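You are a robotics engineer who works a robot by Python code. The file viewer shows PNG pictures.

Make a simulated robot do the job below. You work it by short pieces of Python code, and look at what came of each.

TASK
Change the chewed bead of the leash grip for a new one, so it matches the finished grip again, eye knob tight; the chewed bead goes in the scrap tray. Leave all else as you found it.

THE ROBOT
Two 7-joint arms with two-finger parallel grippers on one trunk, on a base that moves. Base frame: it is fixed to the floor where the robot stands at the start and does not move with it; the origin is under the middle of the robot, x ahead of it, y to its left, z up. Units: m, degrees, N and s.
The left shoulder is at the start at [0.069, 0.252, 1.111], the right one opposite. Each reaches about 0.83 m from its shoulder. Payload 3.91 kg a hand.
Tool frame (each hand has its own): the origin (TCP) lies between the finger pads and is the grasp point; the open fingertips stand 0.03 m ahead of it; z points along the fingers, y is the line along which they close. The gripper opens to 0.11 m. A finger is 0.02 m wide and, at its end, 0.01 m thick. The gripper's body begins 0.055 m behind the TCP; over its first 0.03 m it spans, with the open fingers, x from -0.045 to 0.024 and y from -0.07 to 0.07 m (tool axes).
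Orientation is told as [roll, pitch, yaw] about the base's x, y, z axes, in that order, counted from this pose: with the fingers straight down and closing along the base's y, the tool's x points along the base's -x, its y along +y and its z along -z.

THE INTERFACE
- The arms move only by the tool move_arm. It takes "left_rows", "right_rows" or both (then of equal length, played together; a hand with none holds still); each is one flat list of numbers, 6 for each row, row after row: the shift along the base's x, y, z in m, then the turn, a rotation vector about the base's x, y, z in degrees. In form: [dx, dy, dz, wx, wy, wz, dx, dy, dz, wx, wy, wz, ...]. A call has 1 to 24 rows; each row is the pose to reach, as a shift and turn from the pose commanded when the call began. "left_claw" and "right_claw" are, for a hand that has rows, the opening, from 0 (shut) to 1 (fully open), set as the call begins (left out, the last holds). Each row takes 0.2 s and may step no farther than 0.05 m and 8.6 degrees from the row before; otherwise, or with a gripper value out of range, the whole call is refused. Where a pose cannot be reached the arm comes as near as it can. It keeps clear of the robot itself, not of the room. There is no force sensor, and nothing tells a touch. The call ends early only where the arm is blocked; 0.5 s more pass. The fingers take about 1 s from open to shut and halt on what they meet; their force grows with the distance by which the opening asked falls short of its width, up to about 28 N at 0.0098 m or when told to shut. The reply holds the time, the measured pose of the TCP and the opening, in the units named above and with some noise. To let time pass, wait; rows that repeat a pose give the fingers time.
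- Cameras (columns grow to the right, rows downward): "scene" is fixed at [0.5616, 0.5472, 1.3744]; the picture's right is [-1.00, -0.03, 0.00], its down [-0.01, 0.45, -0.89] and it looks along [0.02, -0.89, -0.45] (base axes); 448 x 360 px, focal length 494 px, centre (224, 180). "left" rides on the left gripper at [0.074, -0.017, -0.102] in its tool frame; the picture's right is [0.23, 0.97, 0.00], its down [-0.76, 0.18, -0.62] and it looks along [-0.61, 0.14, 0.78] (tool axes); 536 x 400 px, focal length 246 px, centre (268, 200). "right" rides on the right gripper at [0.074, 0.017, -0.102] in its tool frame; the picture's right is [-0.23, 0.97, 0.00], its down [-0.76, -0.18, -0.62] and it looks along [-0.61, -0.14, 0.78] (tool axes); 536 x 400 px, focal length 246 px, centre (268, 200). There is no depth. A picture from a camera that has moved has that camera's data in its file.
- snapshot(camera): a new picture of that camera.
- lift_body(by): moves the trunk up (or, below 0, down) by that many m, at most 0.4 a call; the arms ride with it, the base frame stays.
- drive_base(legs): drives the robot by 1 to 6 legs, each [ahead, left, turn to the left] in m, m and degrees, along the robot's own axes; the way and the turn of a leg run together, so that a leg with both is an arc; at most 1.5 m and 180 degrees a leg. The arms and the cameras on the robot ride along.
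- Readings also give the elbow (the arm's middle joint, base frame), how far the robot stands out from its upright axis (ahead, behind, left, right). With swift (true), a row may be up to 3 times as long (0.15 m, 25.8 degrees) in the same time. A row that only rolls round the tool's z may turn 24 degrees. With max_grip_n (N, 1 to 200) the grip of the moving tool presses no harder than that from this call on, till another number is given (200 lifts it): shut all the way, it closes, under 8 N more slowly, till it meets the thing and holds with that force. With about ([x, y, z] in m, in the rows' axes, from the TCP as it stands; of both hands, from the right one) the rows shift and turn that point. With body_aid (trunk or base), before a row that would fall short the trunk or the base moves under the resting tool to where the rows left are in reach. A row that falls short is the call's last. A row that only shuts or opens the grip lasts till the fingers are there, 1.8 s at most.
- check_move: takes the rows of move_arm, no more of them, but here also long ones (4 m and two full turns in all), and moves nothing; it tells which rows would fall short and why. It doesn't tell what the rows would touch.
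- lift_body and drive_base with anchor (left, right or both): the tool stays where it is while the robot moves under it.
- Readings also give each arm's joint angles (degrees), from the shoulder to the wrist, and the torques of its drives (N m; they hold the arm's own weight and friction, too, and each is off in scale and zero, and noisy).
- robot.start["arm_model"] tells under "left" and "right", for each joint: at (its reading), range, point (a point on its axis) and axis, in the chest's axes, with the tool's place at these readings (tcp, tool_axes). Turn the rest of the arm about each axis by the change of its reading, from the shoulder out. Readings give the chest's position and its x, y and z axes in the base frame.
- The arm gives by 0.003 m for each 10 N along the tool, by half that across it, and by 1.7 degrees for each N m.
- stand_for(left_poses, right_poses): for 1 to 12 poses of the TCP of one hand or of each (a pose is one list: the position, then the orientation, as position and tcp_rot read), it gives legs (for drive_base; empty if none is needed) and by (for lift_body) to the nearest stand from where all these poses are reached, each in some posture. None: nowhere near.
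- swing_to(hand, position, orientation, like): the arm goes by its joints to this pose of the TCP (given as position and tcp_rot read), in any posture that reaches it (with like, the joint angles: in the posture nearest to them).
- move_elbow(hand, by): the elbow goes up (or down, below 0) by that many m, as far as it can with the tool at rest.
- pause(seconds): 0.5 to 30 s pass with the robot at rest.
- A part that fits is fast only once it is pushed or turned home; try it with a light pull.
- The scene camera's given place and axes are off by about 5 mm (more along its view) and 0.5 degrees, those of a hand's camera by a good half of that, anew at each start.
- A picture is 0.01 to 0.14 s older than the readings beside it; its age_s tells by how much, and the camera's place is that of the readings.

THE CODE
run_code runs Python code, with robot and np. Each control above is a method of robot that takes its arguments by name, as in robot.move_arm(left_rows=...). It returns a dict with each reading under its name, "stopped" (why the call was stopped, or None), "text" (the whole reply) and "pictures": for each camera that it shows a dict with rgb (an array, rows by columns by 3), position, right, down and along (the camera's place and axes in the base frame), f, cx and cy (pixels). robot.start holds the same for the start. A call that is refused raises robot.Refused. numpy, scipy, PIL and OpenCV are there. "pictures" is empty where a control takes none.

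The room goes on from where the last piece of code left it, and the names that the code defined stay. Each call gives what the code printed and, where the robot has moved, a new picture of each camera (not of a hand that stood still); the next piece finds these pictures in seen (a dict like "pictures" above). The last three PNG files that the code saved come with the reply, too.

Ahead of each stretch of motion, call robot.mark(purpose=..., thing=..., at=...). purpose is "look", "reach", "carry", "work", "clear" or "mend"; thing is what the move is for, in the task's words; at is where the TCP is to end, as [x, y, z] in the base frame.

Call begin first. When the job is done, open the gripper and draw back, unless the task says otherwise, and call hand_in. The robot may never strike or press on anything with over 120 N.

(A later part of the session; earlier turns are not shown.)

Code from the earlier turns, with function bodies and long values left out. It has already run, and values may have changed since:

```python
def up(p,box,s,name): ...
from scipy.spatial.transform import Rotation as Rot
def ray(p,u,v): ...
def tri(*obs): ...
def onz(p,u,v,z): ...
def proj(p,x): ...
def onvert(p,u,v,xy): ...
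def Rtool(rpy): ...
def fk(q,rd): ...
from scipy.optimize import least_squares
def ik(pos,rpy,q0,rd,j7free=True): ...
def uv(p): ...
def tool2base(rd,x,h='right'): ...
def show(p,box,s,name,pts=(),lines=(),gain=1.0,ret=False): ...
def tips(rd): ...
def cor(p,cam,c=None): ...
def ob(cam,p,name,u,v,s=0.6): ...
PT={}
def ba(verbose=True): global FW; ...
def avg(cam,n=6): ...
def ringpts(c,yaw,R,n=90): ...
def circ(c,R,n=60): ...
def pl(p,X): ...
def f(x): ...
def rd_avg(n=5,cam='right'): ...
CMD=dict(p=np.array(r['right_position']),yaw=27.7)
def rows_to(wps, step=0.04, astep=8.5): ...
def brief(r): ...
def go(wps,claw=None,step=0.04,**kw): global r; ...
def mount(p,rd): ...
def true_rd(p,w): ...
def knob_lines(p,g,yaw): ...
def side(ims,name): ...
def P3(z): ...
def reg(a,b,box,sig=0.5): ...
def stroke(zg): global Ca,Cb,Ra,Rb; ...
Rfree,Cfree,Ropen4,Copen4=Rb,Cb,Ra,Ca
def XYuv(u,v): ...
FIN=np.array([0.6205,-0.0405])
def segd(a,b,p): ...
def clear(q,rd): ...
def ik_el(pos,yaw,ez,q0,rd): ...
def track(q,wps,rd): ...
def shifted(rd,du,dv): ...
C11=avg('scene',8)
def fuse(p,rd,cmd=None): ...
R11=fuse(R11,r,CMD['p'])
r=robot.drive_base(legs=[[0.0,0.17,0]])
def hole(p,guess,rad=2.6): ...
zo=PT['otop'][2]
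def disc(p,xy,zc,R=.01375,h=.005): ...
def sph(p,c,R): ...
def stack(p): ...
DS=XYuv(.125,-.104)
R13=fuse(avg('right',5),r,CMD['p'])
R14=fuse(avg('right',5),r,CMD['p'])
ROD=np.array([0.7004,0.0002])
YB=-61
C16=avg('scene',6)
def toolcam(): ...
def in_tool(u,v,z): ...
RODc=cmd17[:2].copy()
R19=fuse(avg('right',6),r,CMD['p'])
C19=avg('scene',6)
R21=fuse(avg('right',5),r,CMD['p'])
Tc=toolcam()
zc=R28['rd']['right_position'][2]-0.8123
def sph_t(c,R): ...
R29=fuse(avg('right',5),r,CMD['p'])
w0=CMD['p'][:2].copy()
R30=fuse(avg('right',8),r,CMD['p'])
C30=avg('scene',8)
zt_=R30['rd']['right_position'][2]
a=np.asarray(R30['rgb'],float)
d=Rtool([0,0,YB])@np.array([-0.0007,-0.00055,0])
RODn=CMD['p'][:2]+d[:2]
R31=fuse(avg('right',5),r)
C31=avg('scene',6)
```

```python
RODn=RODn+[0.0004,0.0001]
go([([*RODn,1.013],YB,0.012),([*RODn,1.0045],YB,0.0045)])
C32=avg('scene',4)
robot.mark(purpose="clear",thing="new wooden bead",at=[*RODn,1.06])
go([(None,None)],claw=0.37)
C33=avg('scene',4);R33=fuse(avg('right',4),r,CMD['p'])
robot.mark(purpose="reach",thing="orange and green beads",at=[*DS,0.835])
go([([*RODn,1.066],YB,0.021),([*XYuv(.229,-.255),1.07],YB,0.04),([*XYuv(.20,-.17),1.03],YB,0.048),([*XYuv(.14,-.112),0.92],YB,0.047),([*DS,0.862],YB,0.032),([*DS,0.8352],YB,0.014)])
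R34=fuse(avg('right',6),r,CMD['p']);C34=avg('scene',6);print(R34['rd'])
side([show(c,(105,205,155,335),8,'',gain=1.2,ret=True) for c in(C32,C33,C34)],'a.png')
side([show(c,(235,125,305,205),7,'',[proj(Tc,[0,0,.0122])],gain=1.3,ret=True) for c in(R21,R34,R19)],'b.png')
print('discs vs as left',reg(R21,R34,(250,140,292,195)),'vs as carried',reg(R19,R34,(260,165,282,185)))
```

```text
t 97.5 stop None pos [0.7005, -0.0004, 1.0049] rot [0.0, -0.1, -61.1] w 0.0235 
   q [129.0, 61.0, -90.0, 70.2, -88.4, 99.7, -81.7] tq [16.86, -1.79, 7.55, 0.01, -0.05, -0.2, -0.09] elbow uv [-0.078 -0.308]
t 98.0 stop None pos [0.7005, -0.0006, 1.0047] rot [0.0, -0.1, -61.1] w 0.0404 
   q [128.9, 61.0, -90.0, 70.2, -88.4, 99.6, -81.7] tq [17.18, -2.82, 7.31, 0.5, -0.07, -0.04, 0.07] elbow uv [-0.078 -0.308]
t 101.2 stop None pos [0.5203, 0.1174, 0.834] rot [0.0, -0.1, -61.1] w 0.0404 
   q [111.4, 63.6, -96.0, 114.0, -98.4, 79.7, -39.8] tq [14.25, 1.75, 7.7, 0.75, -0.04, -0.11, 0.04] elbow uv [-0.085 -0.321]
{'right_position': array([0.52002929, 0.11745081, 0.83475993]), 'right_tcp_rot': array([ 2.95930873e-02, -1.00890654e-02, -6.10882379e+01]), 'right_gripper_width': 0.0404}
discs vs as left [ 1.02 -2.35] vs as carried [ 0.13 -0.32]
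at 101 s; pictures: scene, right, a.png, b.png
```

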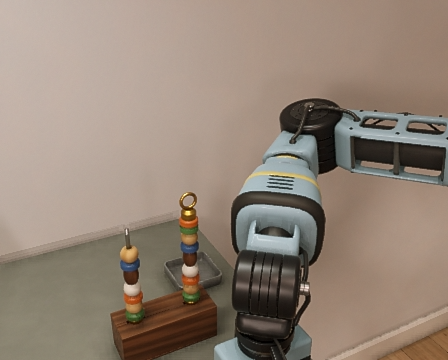

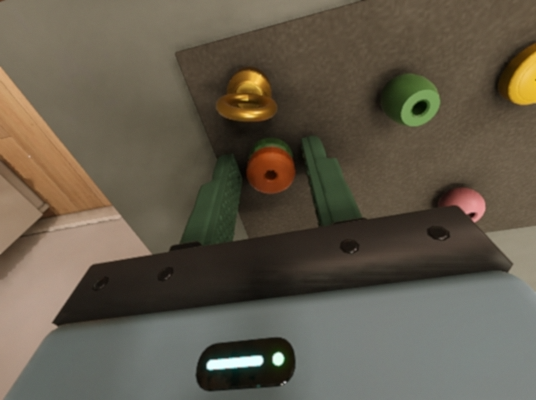

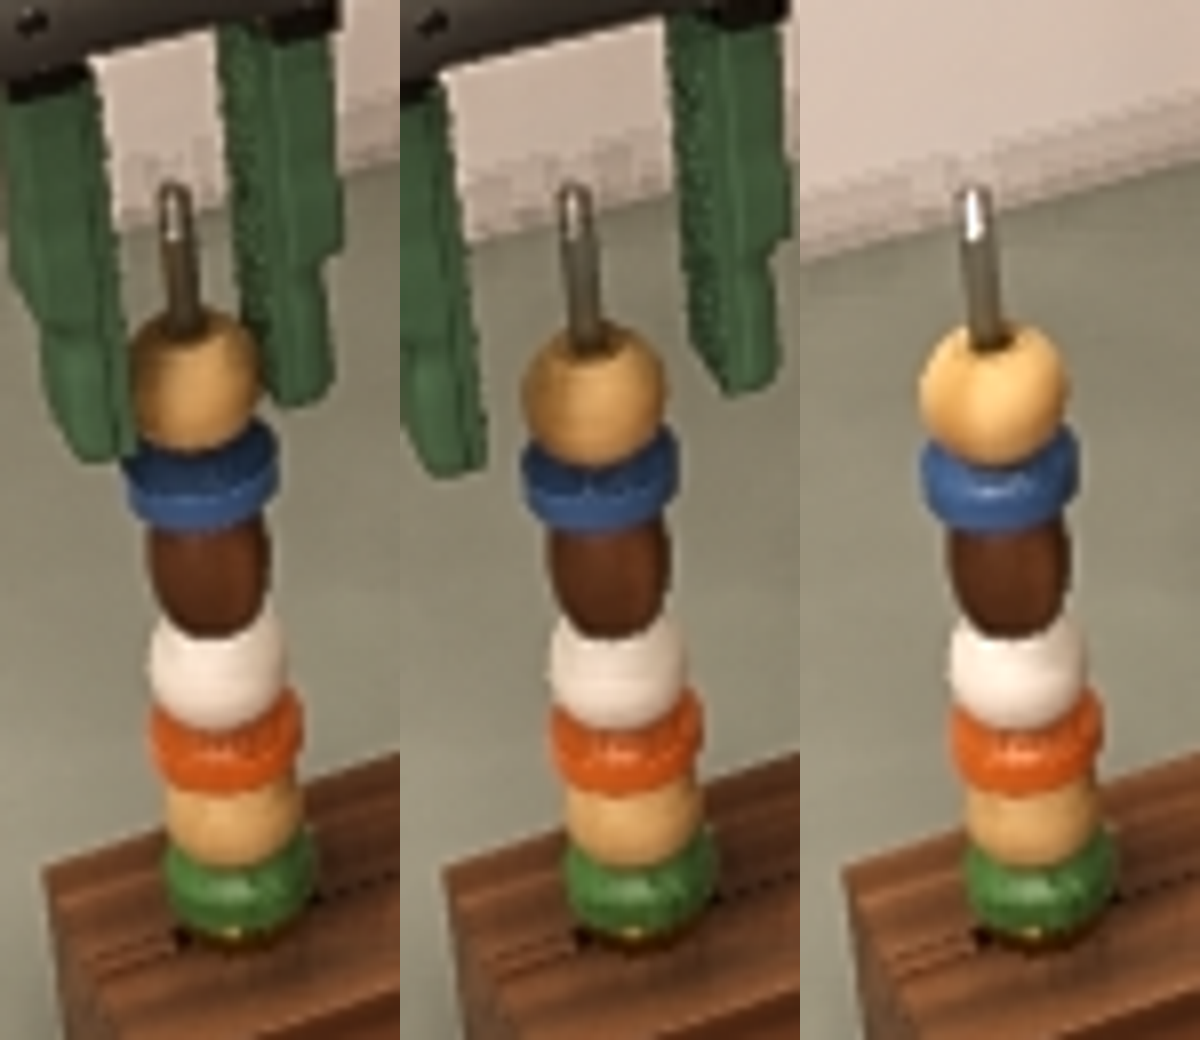

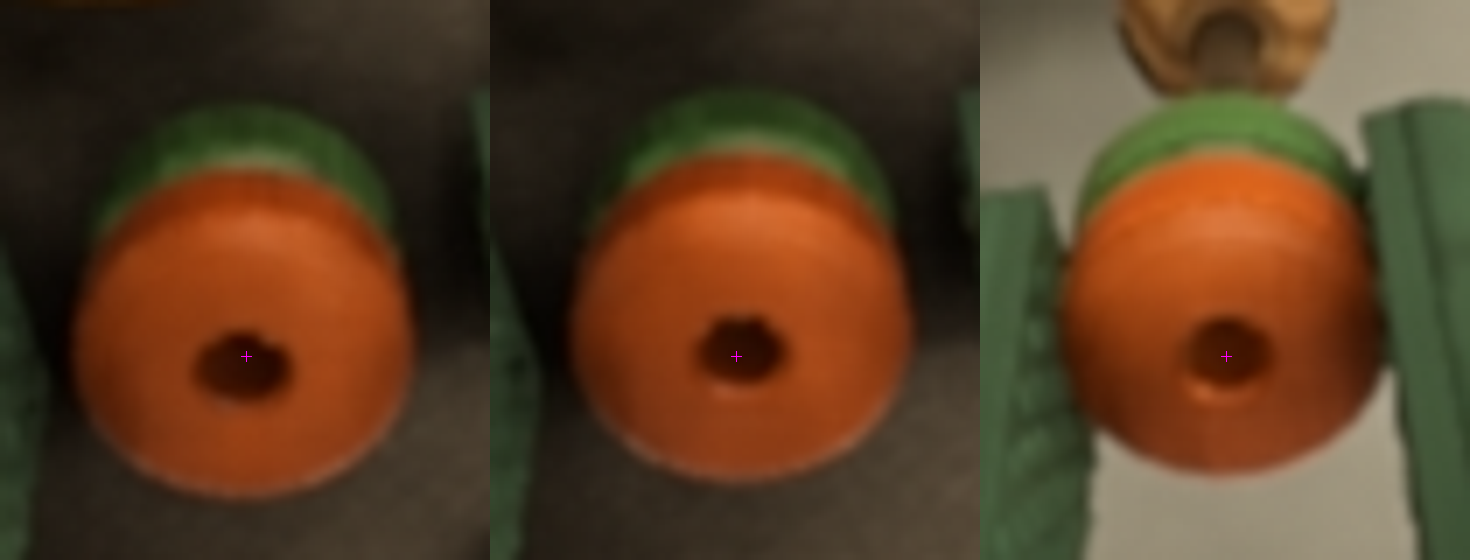

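```python
go([(None,None)],claw=0.0,max_grip_n=20)
R35=avg('right',4)
robot.mark(purpose="carry",thing="orange and green beads",at=[*RODn,1.021])
go([([*DS,0.862],YB,0.014),([*XYuv(.15,-.12),0.96],YB,0.048),([*XYuv(.205,-.18),1.05],YB,0.048),([*XYuv(.229,-.255),1.072],YB,0.042),([*RODn,1.07],YB,0.019),([*RODn,1.064],YB,0.008)])
R36=fuse(avg('right',8),r,CMD['p']);C36=avg('scene',8);print(R36['rd'])
side([show(c,(235,75,305,200),7,'',[proj(Tc,[0,0,.0122]),proj(Tc,[0,0,1.063-.9878])],gain=1.3,ret=True) for c in(R35,R36,R19)],'a.png')
side([show(c,(105,190,150,275),12,'',gain=1.2,ret=True) for c in(C36,C19)],'b.png')
print('lower beads (hand px)',reg(R19,R36,(255,76,286,108)),'discs in hand',reg(R19,R36,(250,140,292,195)),'| scene: discs',reg(C19,C36,(117,203,136,225)),'rod',reg(C19,C36,(122,227,133,243)))
```

```text
t 102.2 stop None pos [0.5202, 0.1174, 0.8341] rot [0.0, -0.1, -61.1] w 0.0259 
   q [111.5, 63.6, -96.0, 114.0, -98.4, 79.7, -39.8] tq [14.5, 1.3, 8.05, 0.96, -0.05, -0.04, -0.01] elbow uv [-0.085 -0.321]
t 105.2 stop None pos [0.7004, -0.0009, 1.0641] rot [0.0, -0.1, -61.1] w 0.0259 
   q [133.3, 58.3, -87.3, 66.0, -89.2, 106.9, -83.2] tq [17.26, -2.93, 7.48, 0.2, -0.05, -0.1, 0.03] elbow uv [-0.064 -0.304]
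{'right_position': array([ 6.99607586e-01, -6.04234696e-04,  1.06466306e+00]), 'right_tcp_rot': array([ 2.81753675e-02, -9.10430146e-02, -6.10813989e+01]), 'right_gripper_width': 0.0259}
lower beads (hand px) [-0.06 -2.2 ] discs in hand [-0.03  0.23] | scene: discs [-0.13 -2.24] rod [ 0.05 -0.04]
at 105 s; pictures: scene, right, a.png, b.png
```

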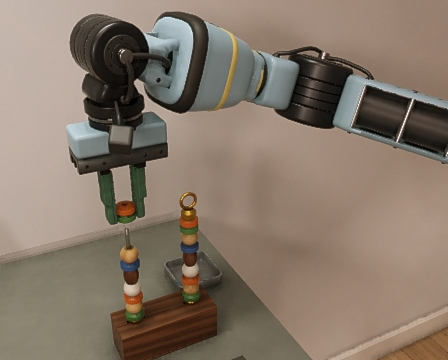

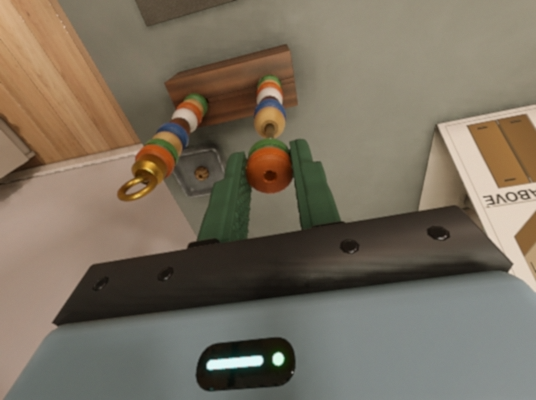

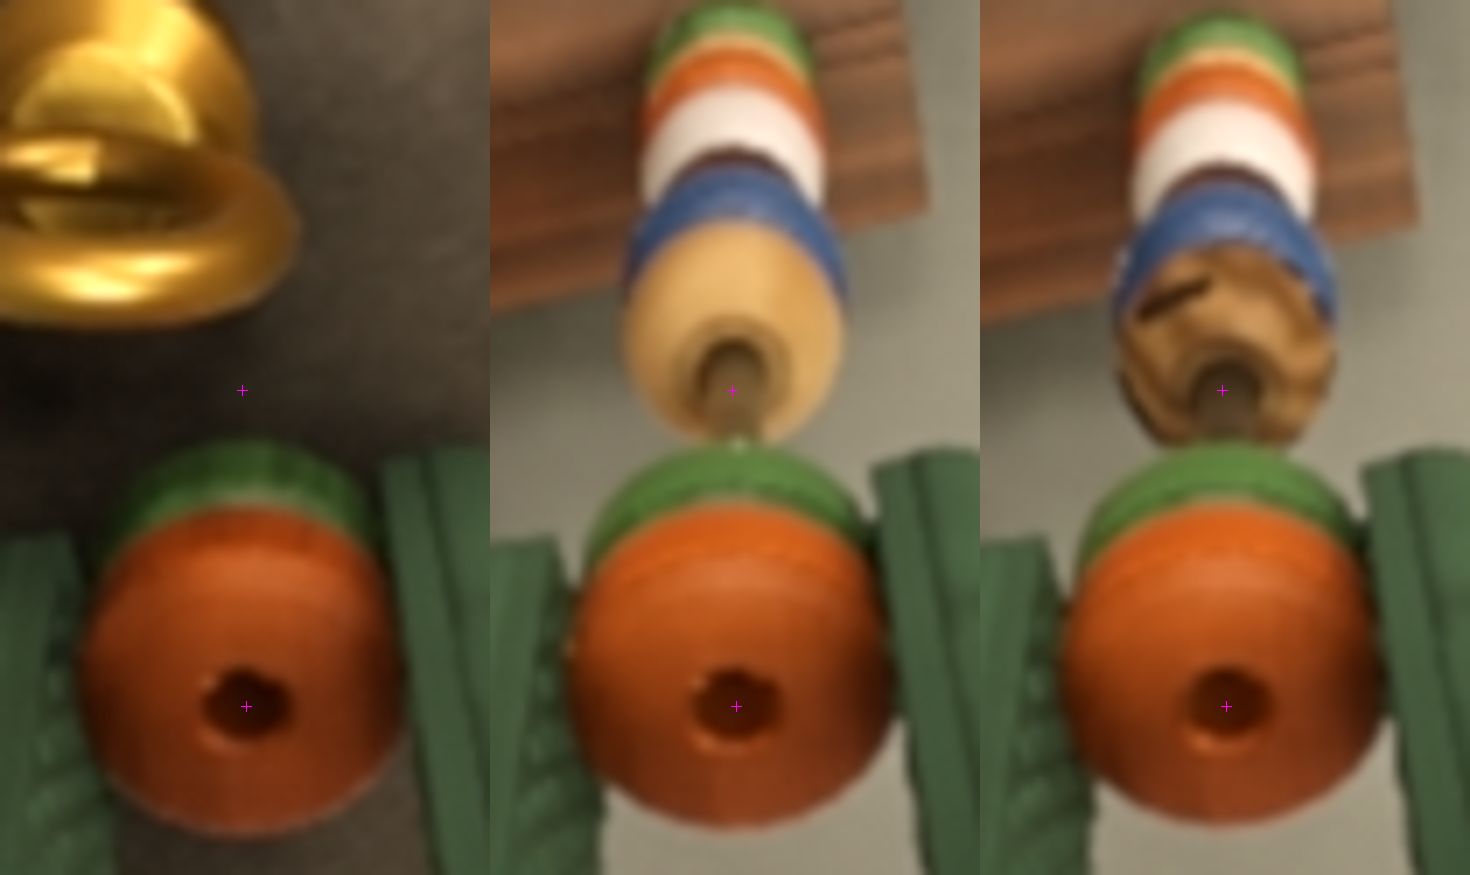

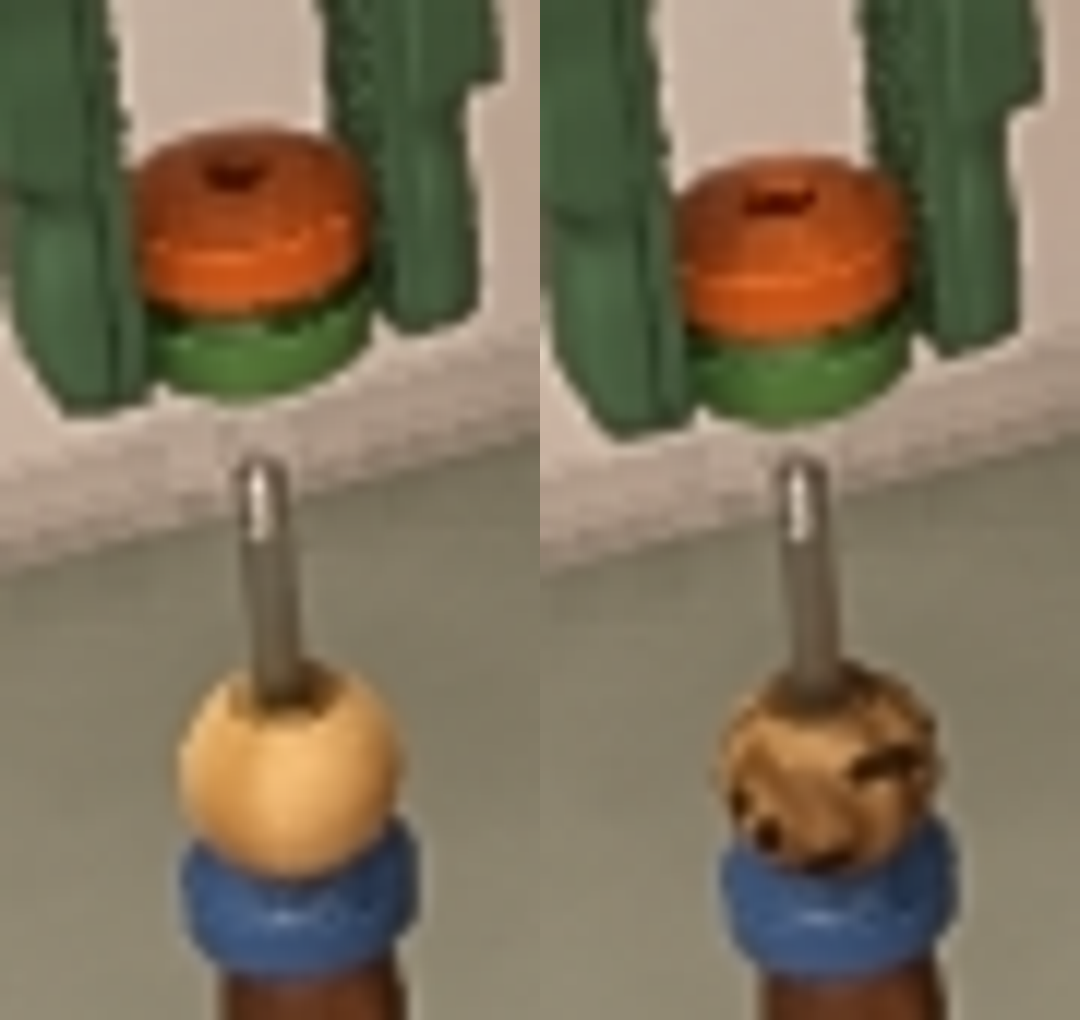

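```python
def offset(Rref,Rnow,Cref,Cnow,hand_obs,scene_obs,zt_disc):
    # where the hand is now, relative to the reference pose (dx,dy,dz), from pixel shifts
    rr,rn=Rref['rd'],Rnow['rd'];Ra_,Rb_=Rtool(rr['right_tcp_rot']),Rtool(rn['right_tcp_rot']);p0=rr['right_position'];Cc=cor(Cref,'scene')
    def f(x):
        d=x[:3]/1000;Rn=Rot.from_rotvec(np.radians([x[3],x[4],0])).as_matrix()@Rb_;e=[x[3:5]/0.1]
        for X,sh in hand_obs: e.append((proj(Tc,Rn.T@(X-p0-d))-proj(Tc,Ra_.T@(X-p0))-sh)/0.2)
        e.append((proj(Cc,p0+d+Rn@[0,0,zt_disc])-proj(Cc,p0+Ra_@[0,0,zt_disc])-scene_obs)/0.15)
        return np.concatenate(e)
    s=least_squares(f,np.zeros(5)+.01);return s.x.round(2),s.fun.round(1)
ho=[(np.r_[ROD,0.955],reg(R19,R36,(255,96,286,108))),(np.r_[ROD,0.89],reg(R19,R36,(255,76,286,94))),(np.r_[PT['b3'][:2],0.80],reg(R19,R36,(280,42,298,56))),(np.r_[FIN,1.035],reg(R19,R36,(112,176,152,208)))]
print([h[1] for h in ho],R19['rd'])
print(offset(R19,R36,C19,C36,ho,reg(C19,C36,(117,203,136,225)),0.022))
print('new bead hole in tool',in_tool(235+(732-490)/7,75+373/7,1.0655-.9878))
```

```text
[array([-0.07, -2.28]), array([-0.09, -2.  ]), array([-0.17, -1.92]), array([ 1.09, -2.71])] {'right_position': array([6.99105610e-01, 7.75544751e-04, 1.06358533e+00]), 'right_tcp_rot': array([ 1.55387843e-02,  1.13535200e-01, -6.08291176e+01]), 'right_gripper_width': 0.0262}
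(array([ 0.24, -0.9 ,  2.39,  0.03,  0.03]), array([ 0.3,  0.3, -0.1, -0.6, -0.1, -0.1, -0.7,  0.3,  1.1, -0.8, -0.7,
        1.9]))
new bead hole in tool [0.0009 0.0002 0.0777]
at 105 s; pictures: none, as the robot has not moved
```

```python
RODd=CMD['p'][:2]+[-0.0003,0.0008]
robot.mark(purpose="work",thing="orange and green beads onto the rod",at=[*RODd,1.021])
go([([*RODd,1.055],YB,0.005),([*RODd,1.043],YB,0.004)])
R37=fuse(avg('right',5),r);C37=avg('scene',6);print(R37['rd'])
side([show(c,(235,95,305,200),7,'',gain=1.3,ret=True) for c in(R36,R37)],'a.png')
side([show(c,(105,190,150,275),12,'',gain=1.2,ret=True) for c in(C36,C37)],'b.png')
print('discs in hand',reg(R36,R37,(250,145,292,195)),'blue',reg(C36,C37,(118,256,142,290)))
```

```text
t 106.6 stop None pos [0.7006, -0.0006, 1.0428] rot [0.0, -0.1, -61.1] w 0.0259 
   q [130.9, 59.3, -87.3, 67.8, -89.2, 104.4, -82.4] tq [16.64, -2.78, 7.08, 0.07, 0.04, -0.11, 0.06] elbow uv [-0.07  -0.306]
{'right_position': array([7.00955064e-01, 2.63162808e-04, 1.04272003e+00]), 'right_tcp_rot': array([ 1.90558673e-03, -6.59815924e-02, -6.11026522e+01]), 'right_gripper_width': 0.0259}
discs in hand [ 0.04 -0.  ] blue [0.05 0.14]
at 107 s; pictures: scene, right, a.png, b.png
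```

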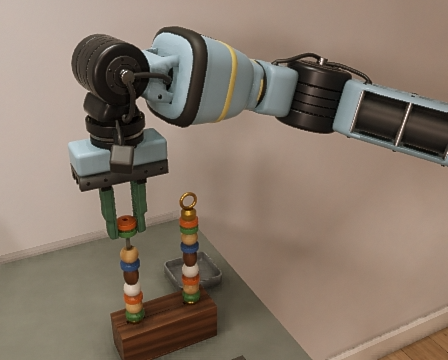

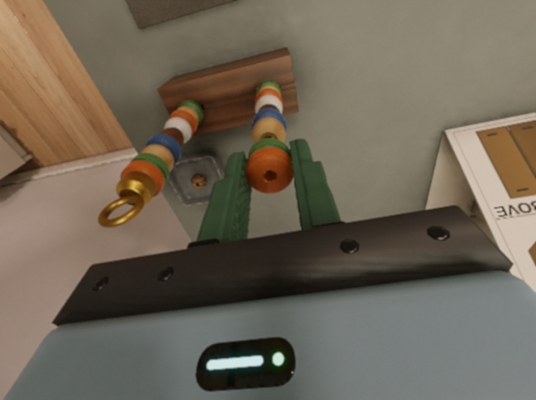

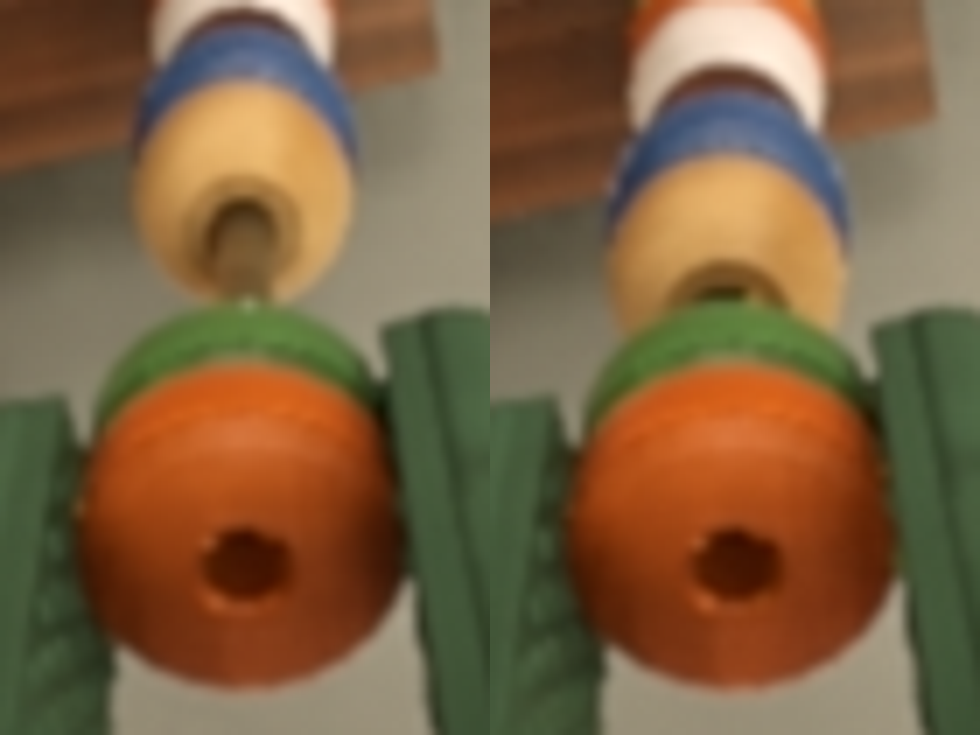

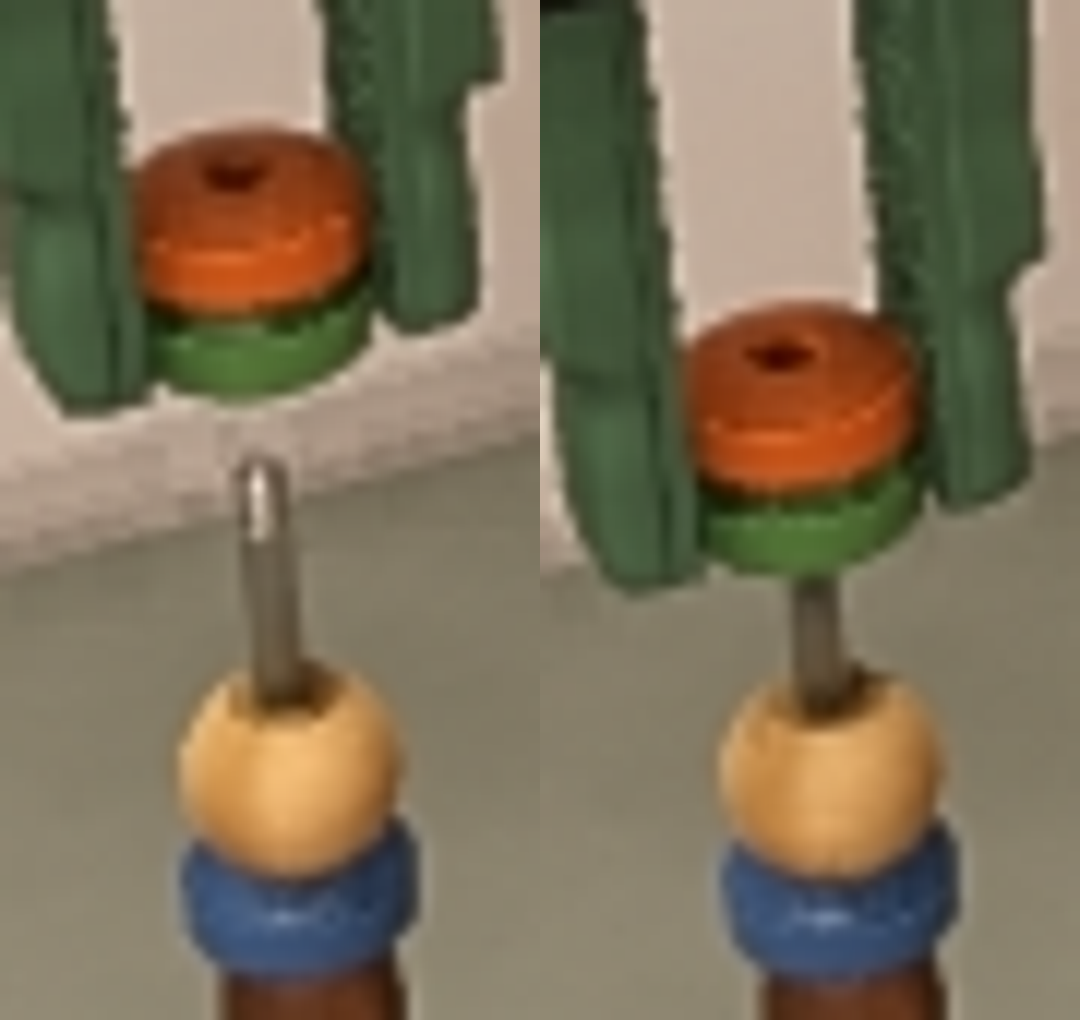

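```python
go([([*RODd,1.031],YB,0.006),([*RODd,1.021],YB,0.005)])
C38=avg('scene',4)
robot.mark(purpose="clear",thing="orange and green beads",at=[*RODd,1.06])
go([(None,None)],claw=0.37)
C39=avg('scene',6);R39=fuse(avg('right',4),r,CMD['p'])
side([show(c,(105,205,155,335),8,'',gain=1.2,ret=True) for c in(C16,C38,C39)],'a.png')
print('top discs now vs before',reg(C16,C39,(119,228,136,250)))
KSn=np.array([0.4997,0.1548])
robot.mark(purpose="reach",thing="eye knob",at=[*KSn,0.851])
go([([*RODd,1.064],YB,0.022),([*XYuv(.229,-.255),1.07],-53,0.04),([*XYuv(.20,-.17),1.04],-36,0.048),([*XYuv(.15,-.085),0.94],-5,0.047),([*KSn,0.885],12,0.035),([*KSn,0.8512],12,0.017)])
R40=fuse(avg('right',6),r,CMD['p']);C40=avg('scene',8);print(R40['rd'])
side([show(c,(235,115,305,205),7,'',gain=1.4,ret=True) for c in(R13,R40,R14)],'b.png')
print('mat vs set-down (held)',reg(R13,R40,(255,70,300,105)),'knob vs let go',reg(R14,R40,(250,135,290,195)))
show(C40,(105,185,210,335),7,'c.png',gain=1.1)
```

```text
t 107.8 stop None pos [0.6997, -0.0003, 1.0215] rot [0.0, -0.1, -61.1] w 0.0259 
   q [128.5, 60.3, -87.5, 69.3, -89.4, 101.9, -81.9] tq [16.63, -1.76, 7.2, 0.53, 0.04, -0.06, 0.09] elbow uv [-0.072 -0.31 ]
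t 108.4 stop None pos [0.6996, -0.0003, 1.0215] rot [0.0, -0.1, -61.1] w 0.0412 
   q [128.5, 60.3, -87.5, 69.3, -89.4, 101.9, -81.9] tq [16.98, -2.14, 7.83, -0.54, -0.04, -0.02, 0.01] elbow uv [-0.073 -0.309]
top discs now vs before [0.1  0.13]
t 111.4 stop None pos [0.5001, 0.1561, 0.8499] rot [-0.1, 0.0, 11.9] w 0.0412 
   q [112.9, 58.2, -95.1, 115.9, -97.6, 82.2, -105.7] tq [14.19, 1.5, 7.88, 0.86, -0.19, -0.1, -0.03] elbow uv [-0.061 -0.303]
{'right_position': array([0.49979104, 0.15590123, 0.85030553]), 'right_tcp_rot': array([-0.06725764, -0.04125113, 11.84351607]), 'right_gripper_width': 0.0412}
mat vs set-down (held) [-2.97  1.05] knob vs let go [-3.33 -1.  ]
at 111 s; pictures: scene, right, a.png, b.png, c.png
```

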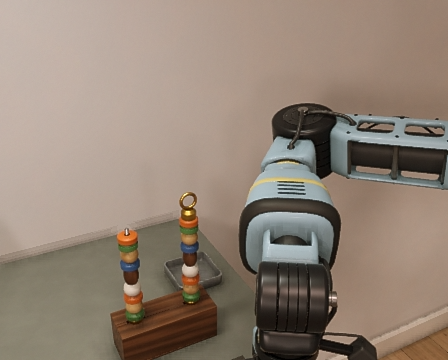

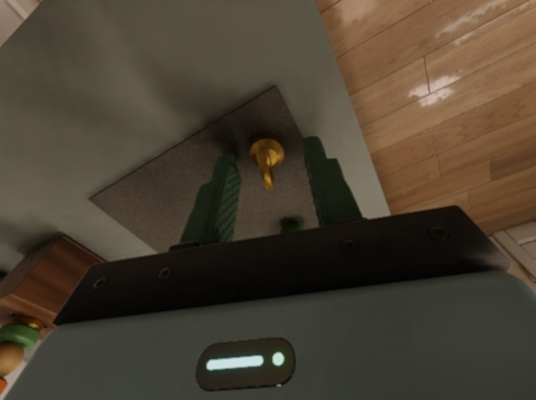

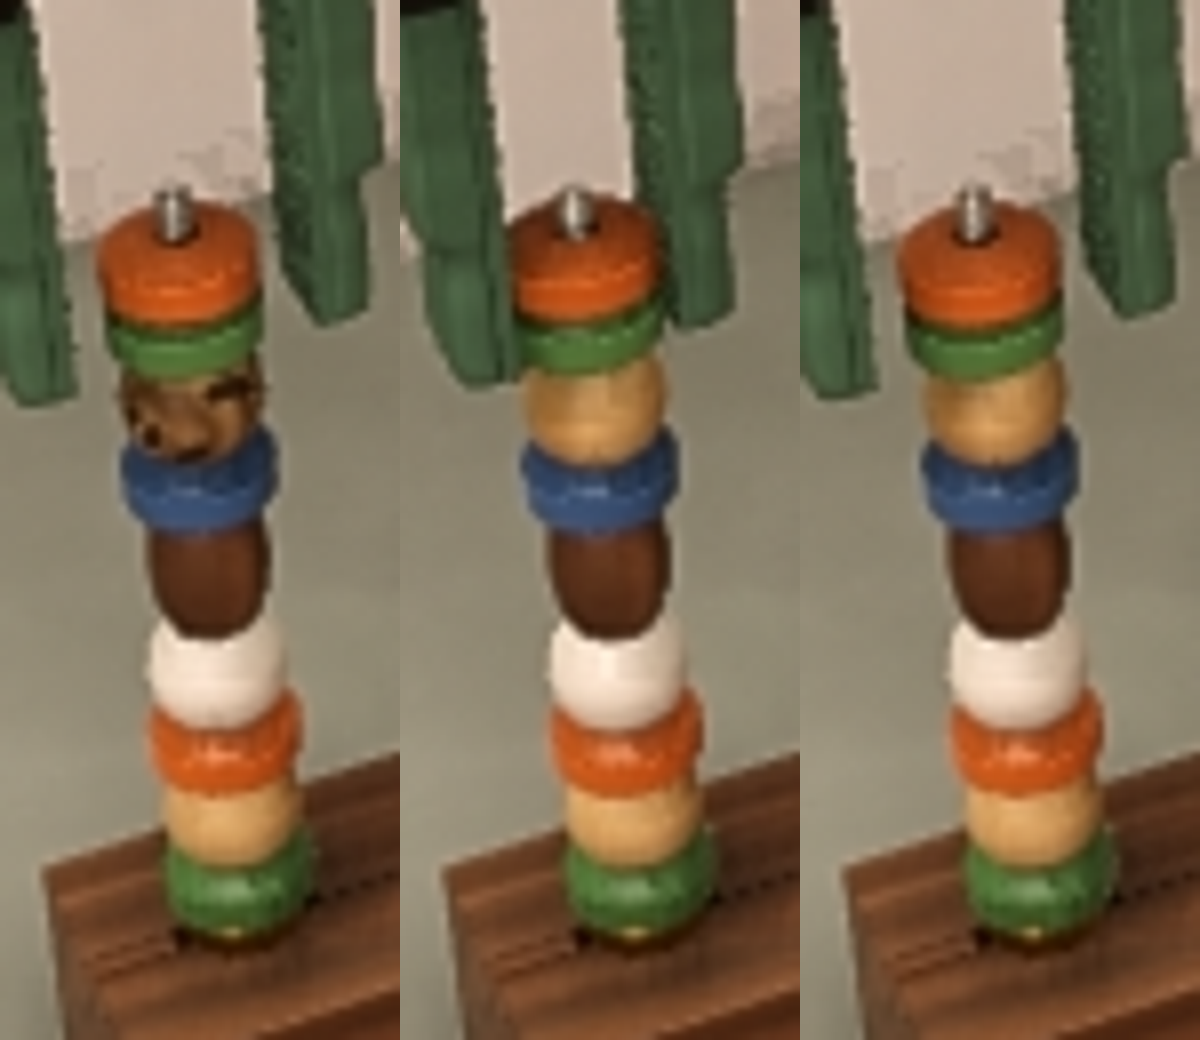

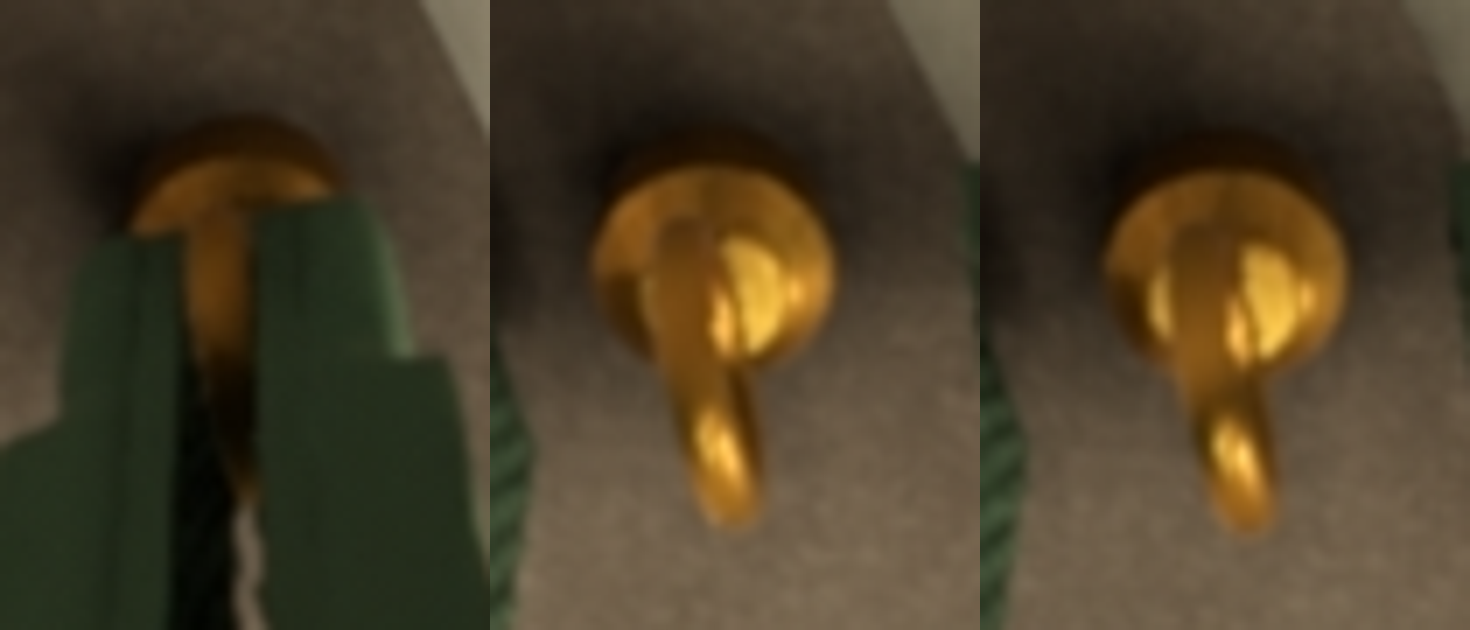

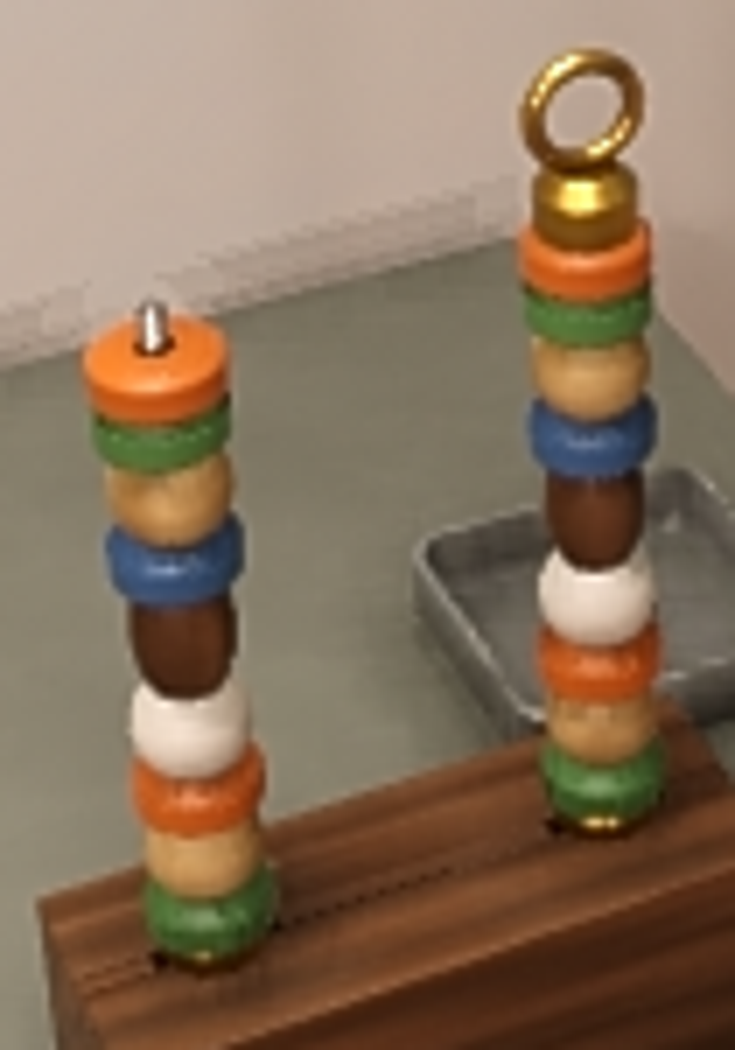

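```python
d=Rtool([0,0,12])@np.array([-0.0004,-0.0019,0])+[0,0,0.0007]
go([(CMD['p']+d,12)],claw=0.0,max_grip_n=200)
R41=avg('right',4)
robot.mark(purpose="carry",thing="eye knob",at=[*RODd,1.062])
k0=CMD['p'][:2].copy()
go([([*k0,0.878],12,0.014),([*XYuv(.15,-.09),0.97],12,0.049),([*XYuv(.205,-.17),1.065],12,0.046),([*XYuv(.229,-.255),1.094],12,0.047),([*RODd,1.0895],12,0.019)])
R42=fuse(avg('right',8),r,CMD['p']);C42=avg('scene',8);print(R42['rd'],R11['rd'])
side([show(c,(235,85,305,200),7,'',gain=1.5,ret=True) for c in(R41,R42,R11)],'a.png')
side([show(c,(105,185,150,255),12,'',gain=1.2,ret=True) for c in(C42,C11)],'b.png')
print('hand: orange',reg(R11,R42,(250,104,290,131)),'knob in hand',reg(R11,R42,(254,134,286,147)),'ring',reg(R11,R42,(260,146,273,180)),'| scene: knob',reg(C11,C42,(114,206,136,221)),'finger',reg(C11,C42,(110,175,136,200)),'rod',reg(C11,C42,(116,226,140,250)))
```

```text
t 112.2 stop None pos [0.5008, 0.1536, 0.8513] rot [-0.1, 0.0, 11.8] w 0.0044 
   q [113.1, 58.6, -95.0, 116.0, -97.3, 82.4, -106.0] tq [15.09, 0.97, 7.57, 0.39, -0.07, -0.01, 0.06] elbow uv [-0.064 -0.303]
t 115.1 stop None pos [0.7002, -0.0004, 1.0891] rot [-0.1, 0.0, 11.9] w 0.0043 
   q [136.2, 56.5, -85.8, 63.1, -89.9, 110.6, -157.1] tq [17.61, -3.59, 6.69, 0.28, -0.14, -0.09, 0.01] elbow uv [-0.061 -0.297]
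{'right_position': array([6.99707965e-01, 3.71984778e-04, 1.08935217e+00]), 'right_tcp_rot': array([-1.20385235e-01, -5.60052402e-03,  1.18985224e+01]), 'right_gripper_width': 0.0043} {'right_position': array([7.00808745e-01, 2.84494104e-04, 1.08892714e+00]), 'right_tcp_rot': array([ 0.12495952,  0.11782638, 11.88415978]), 'right_gripper_width': 0.0046}
hand: orange [ 1.79 -0.22] knob in hand [ 0.07 -0.83] ring [-0.32 -0.36] | scene: knob [ 1.18 -0.57] finger [ 0.48 -1.03] rod [0.06 0.04]
at 115 s; pictures: scene, right, a.png, b.png
```

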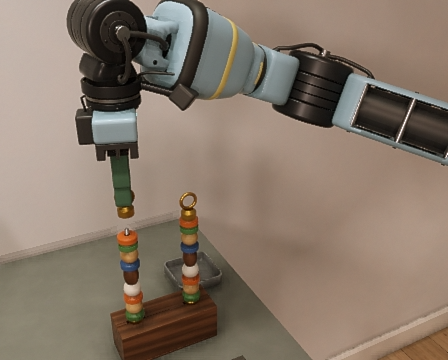

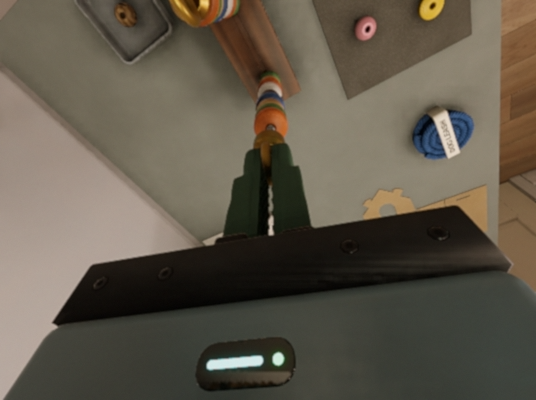

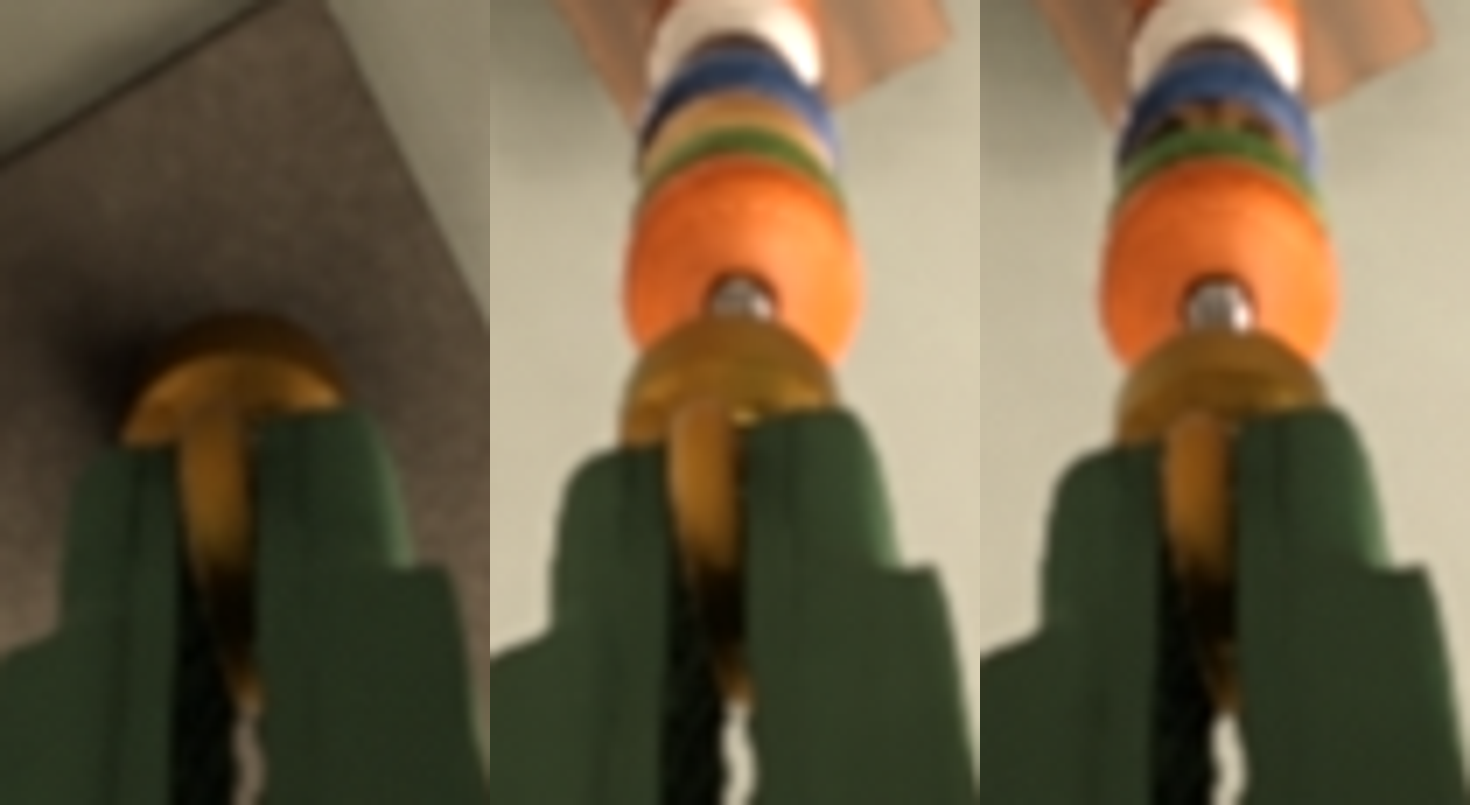

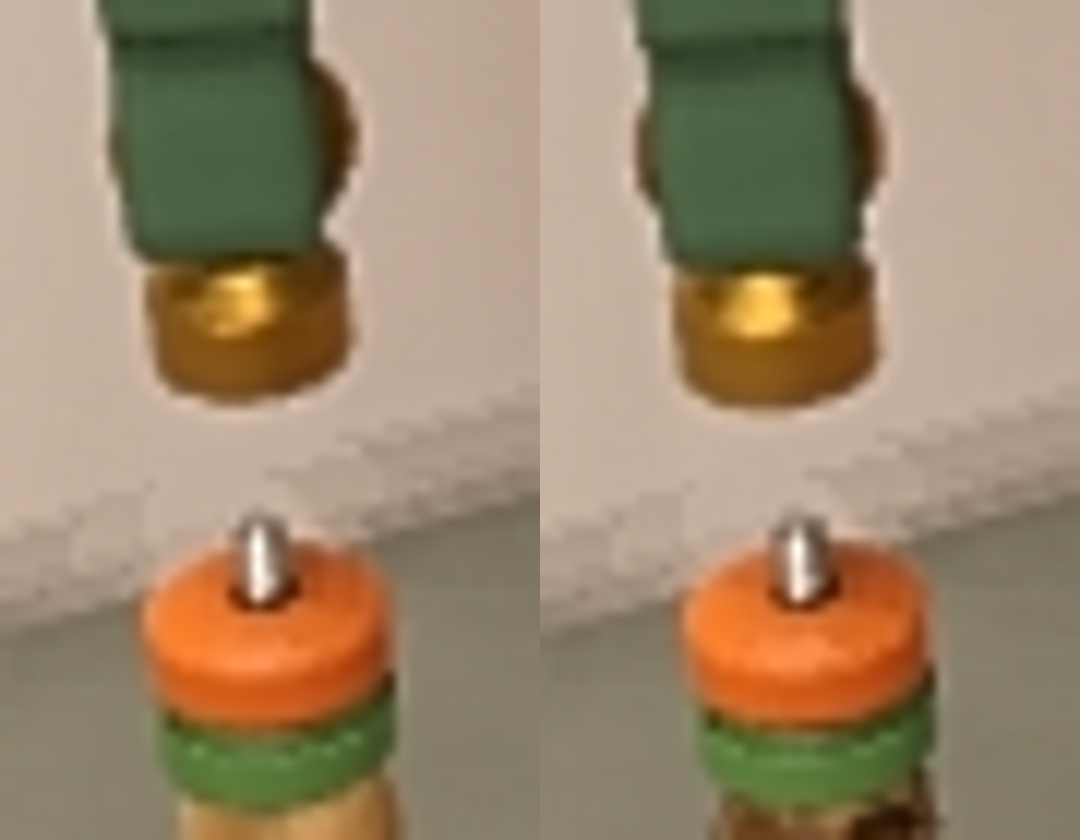

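```python
o=in_tool(271.1,129.1,1.0894-zo);print('rod in tool',o)
d=Rtool([0,0,12])@np.array([-0.0012,o[1],0]);print(d)
RODk=CMD['p'][:2]+d[:2];print(RODk)
robot.mark(purpose="work",thing="eye knob onto the rod",at=[*RODk,1.061])
go([([*RODk,1.072],12,0.009),([*RODk,1.0635],12,0.003)])
R43=fuse(avg('right',6),r);C43=avg('scene',8);print(R43['rd'])
side([show(c,(235,85,305,200),7,'',gain=1.5,ret=True) for c in(R42,R43,Rfree)],'a.png')
side([show(c,(105,195,150,265),11,'',gain=1.2,ret=True) for c in(C42,C43,Cfree)],'b.png')
print('knob in hand',reg(R42,R43,(260,146,273,180)),'beads',reg(C42,C43,(118,240,142,290)),'finger',reg(C42,C43,(110,175,136,200)))
```

```text
rod in tool [-0.0015  0.0008  0.0816]
[0.00100745 0.00103201 0.        ]
[0.70054062 0.00171042]
t 116.4 stop None pos [0.7003, 0.0001, 1.0626] rot [-0.1, 0.0, 11.9] w 0.0043 
   q [132.0, 58.1, -85.7, 65.9, -90.0, 107.1, -156.0] tq [17.37, -2.7, 7.52, 0.55, -0.02, -0.1, 0.0] elbow uv [-0.065 -0.302]
{'right_position': array([7.00804944e-01, 5.64134611e-04, 1.06283464e+00]), 'right_tcp_rot': array([-1.18812952e-01, -1.09277302e-02,  1.19292557e+01]), 'right_gripper_width': 0.0043}
knob in hand [-0.02 -0.26] beads [0.   0.06] finger [-0.68  5.24]
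at 116 s; pictures: scene, right, a.png, b.png
```

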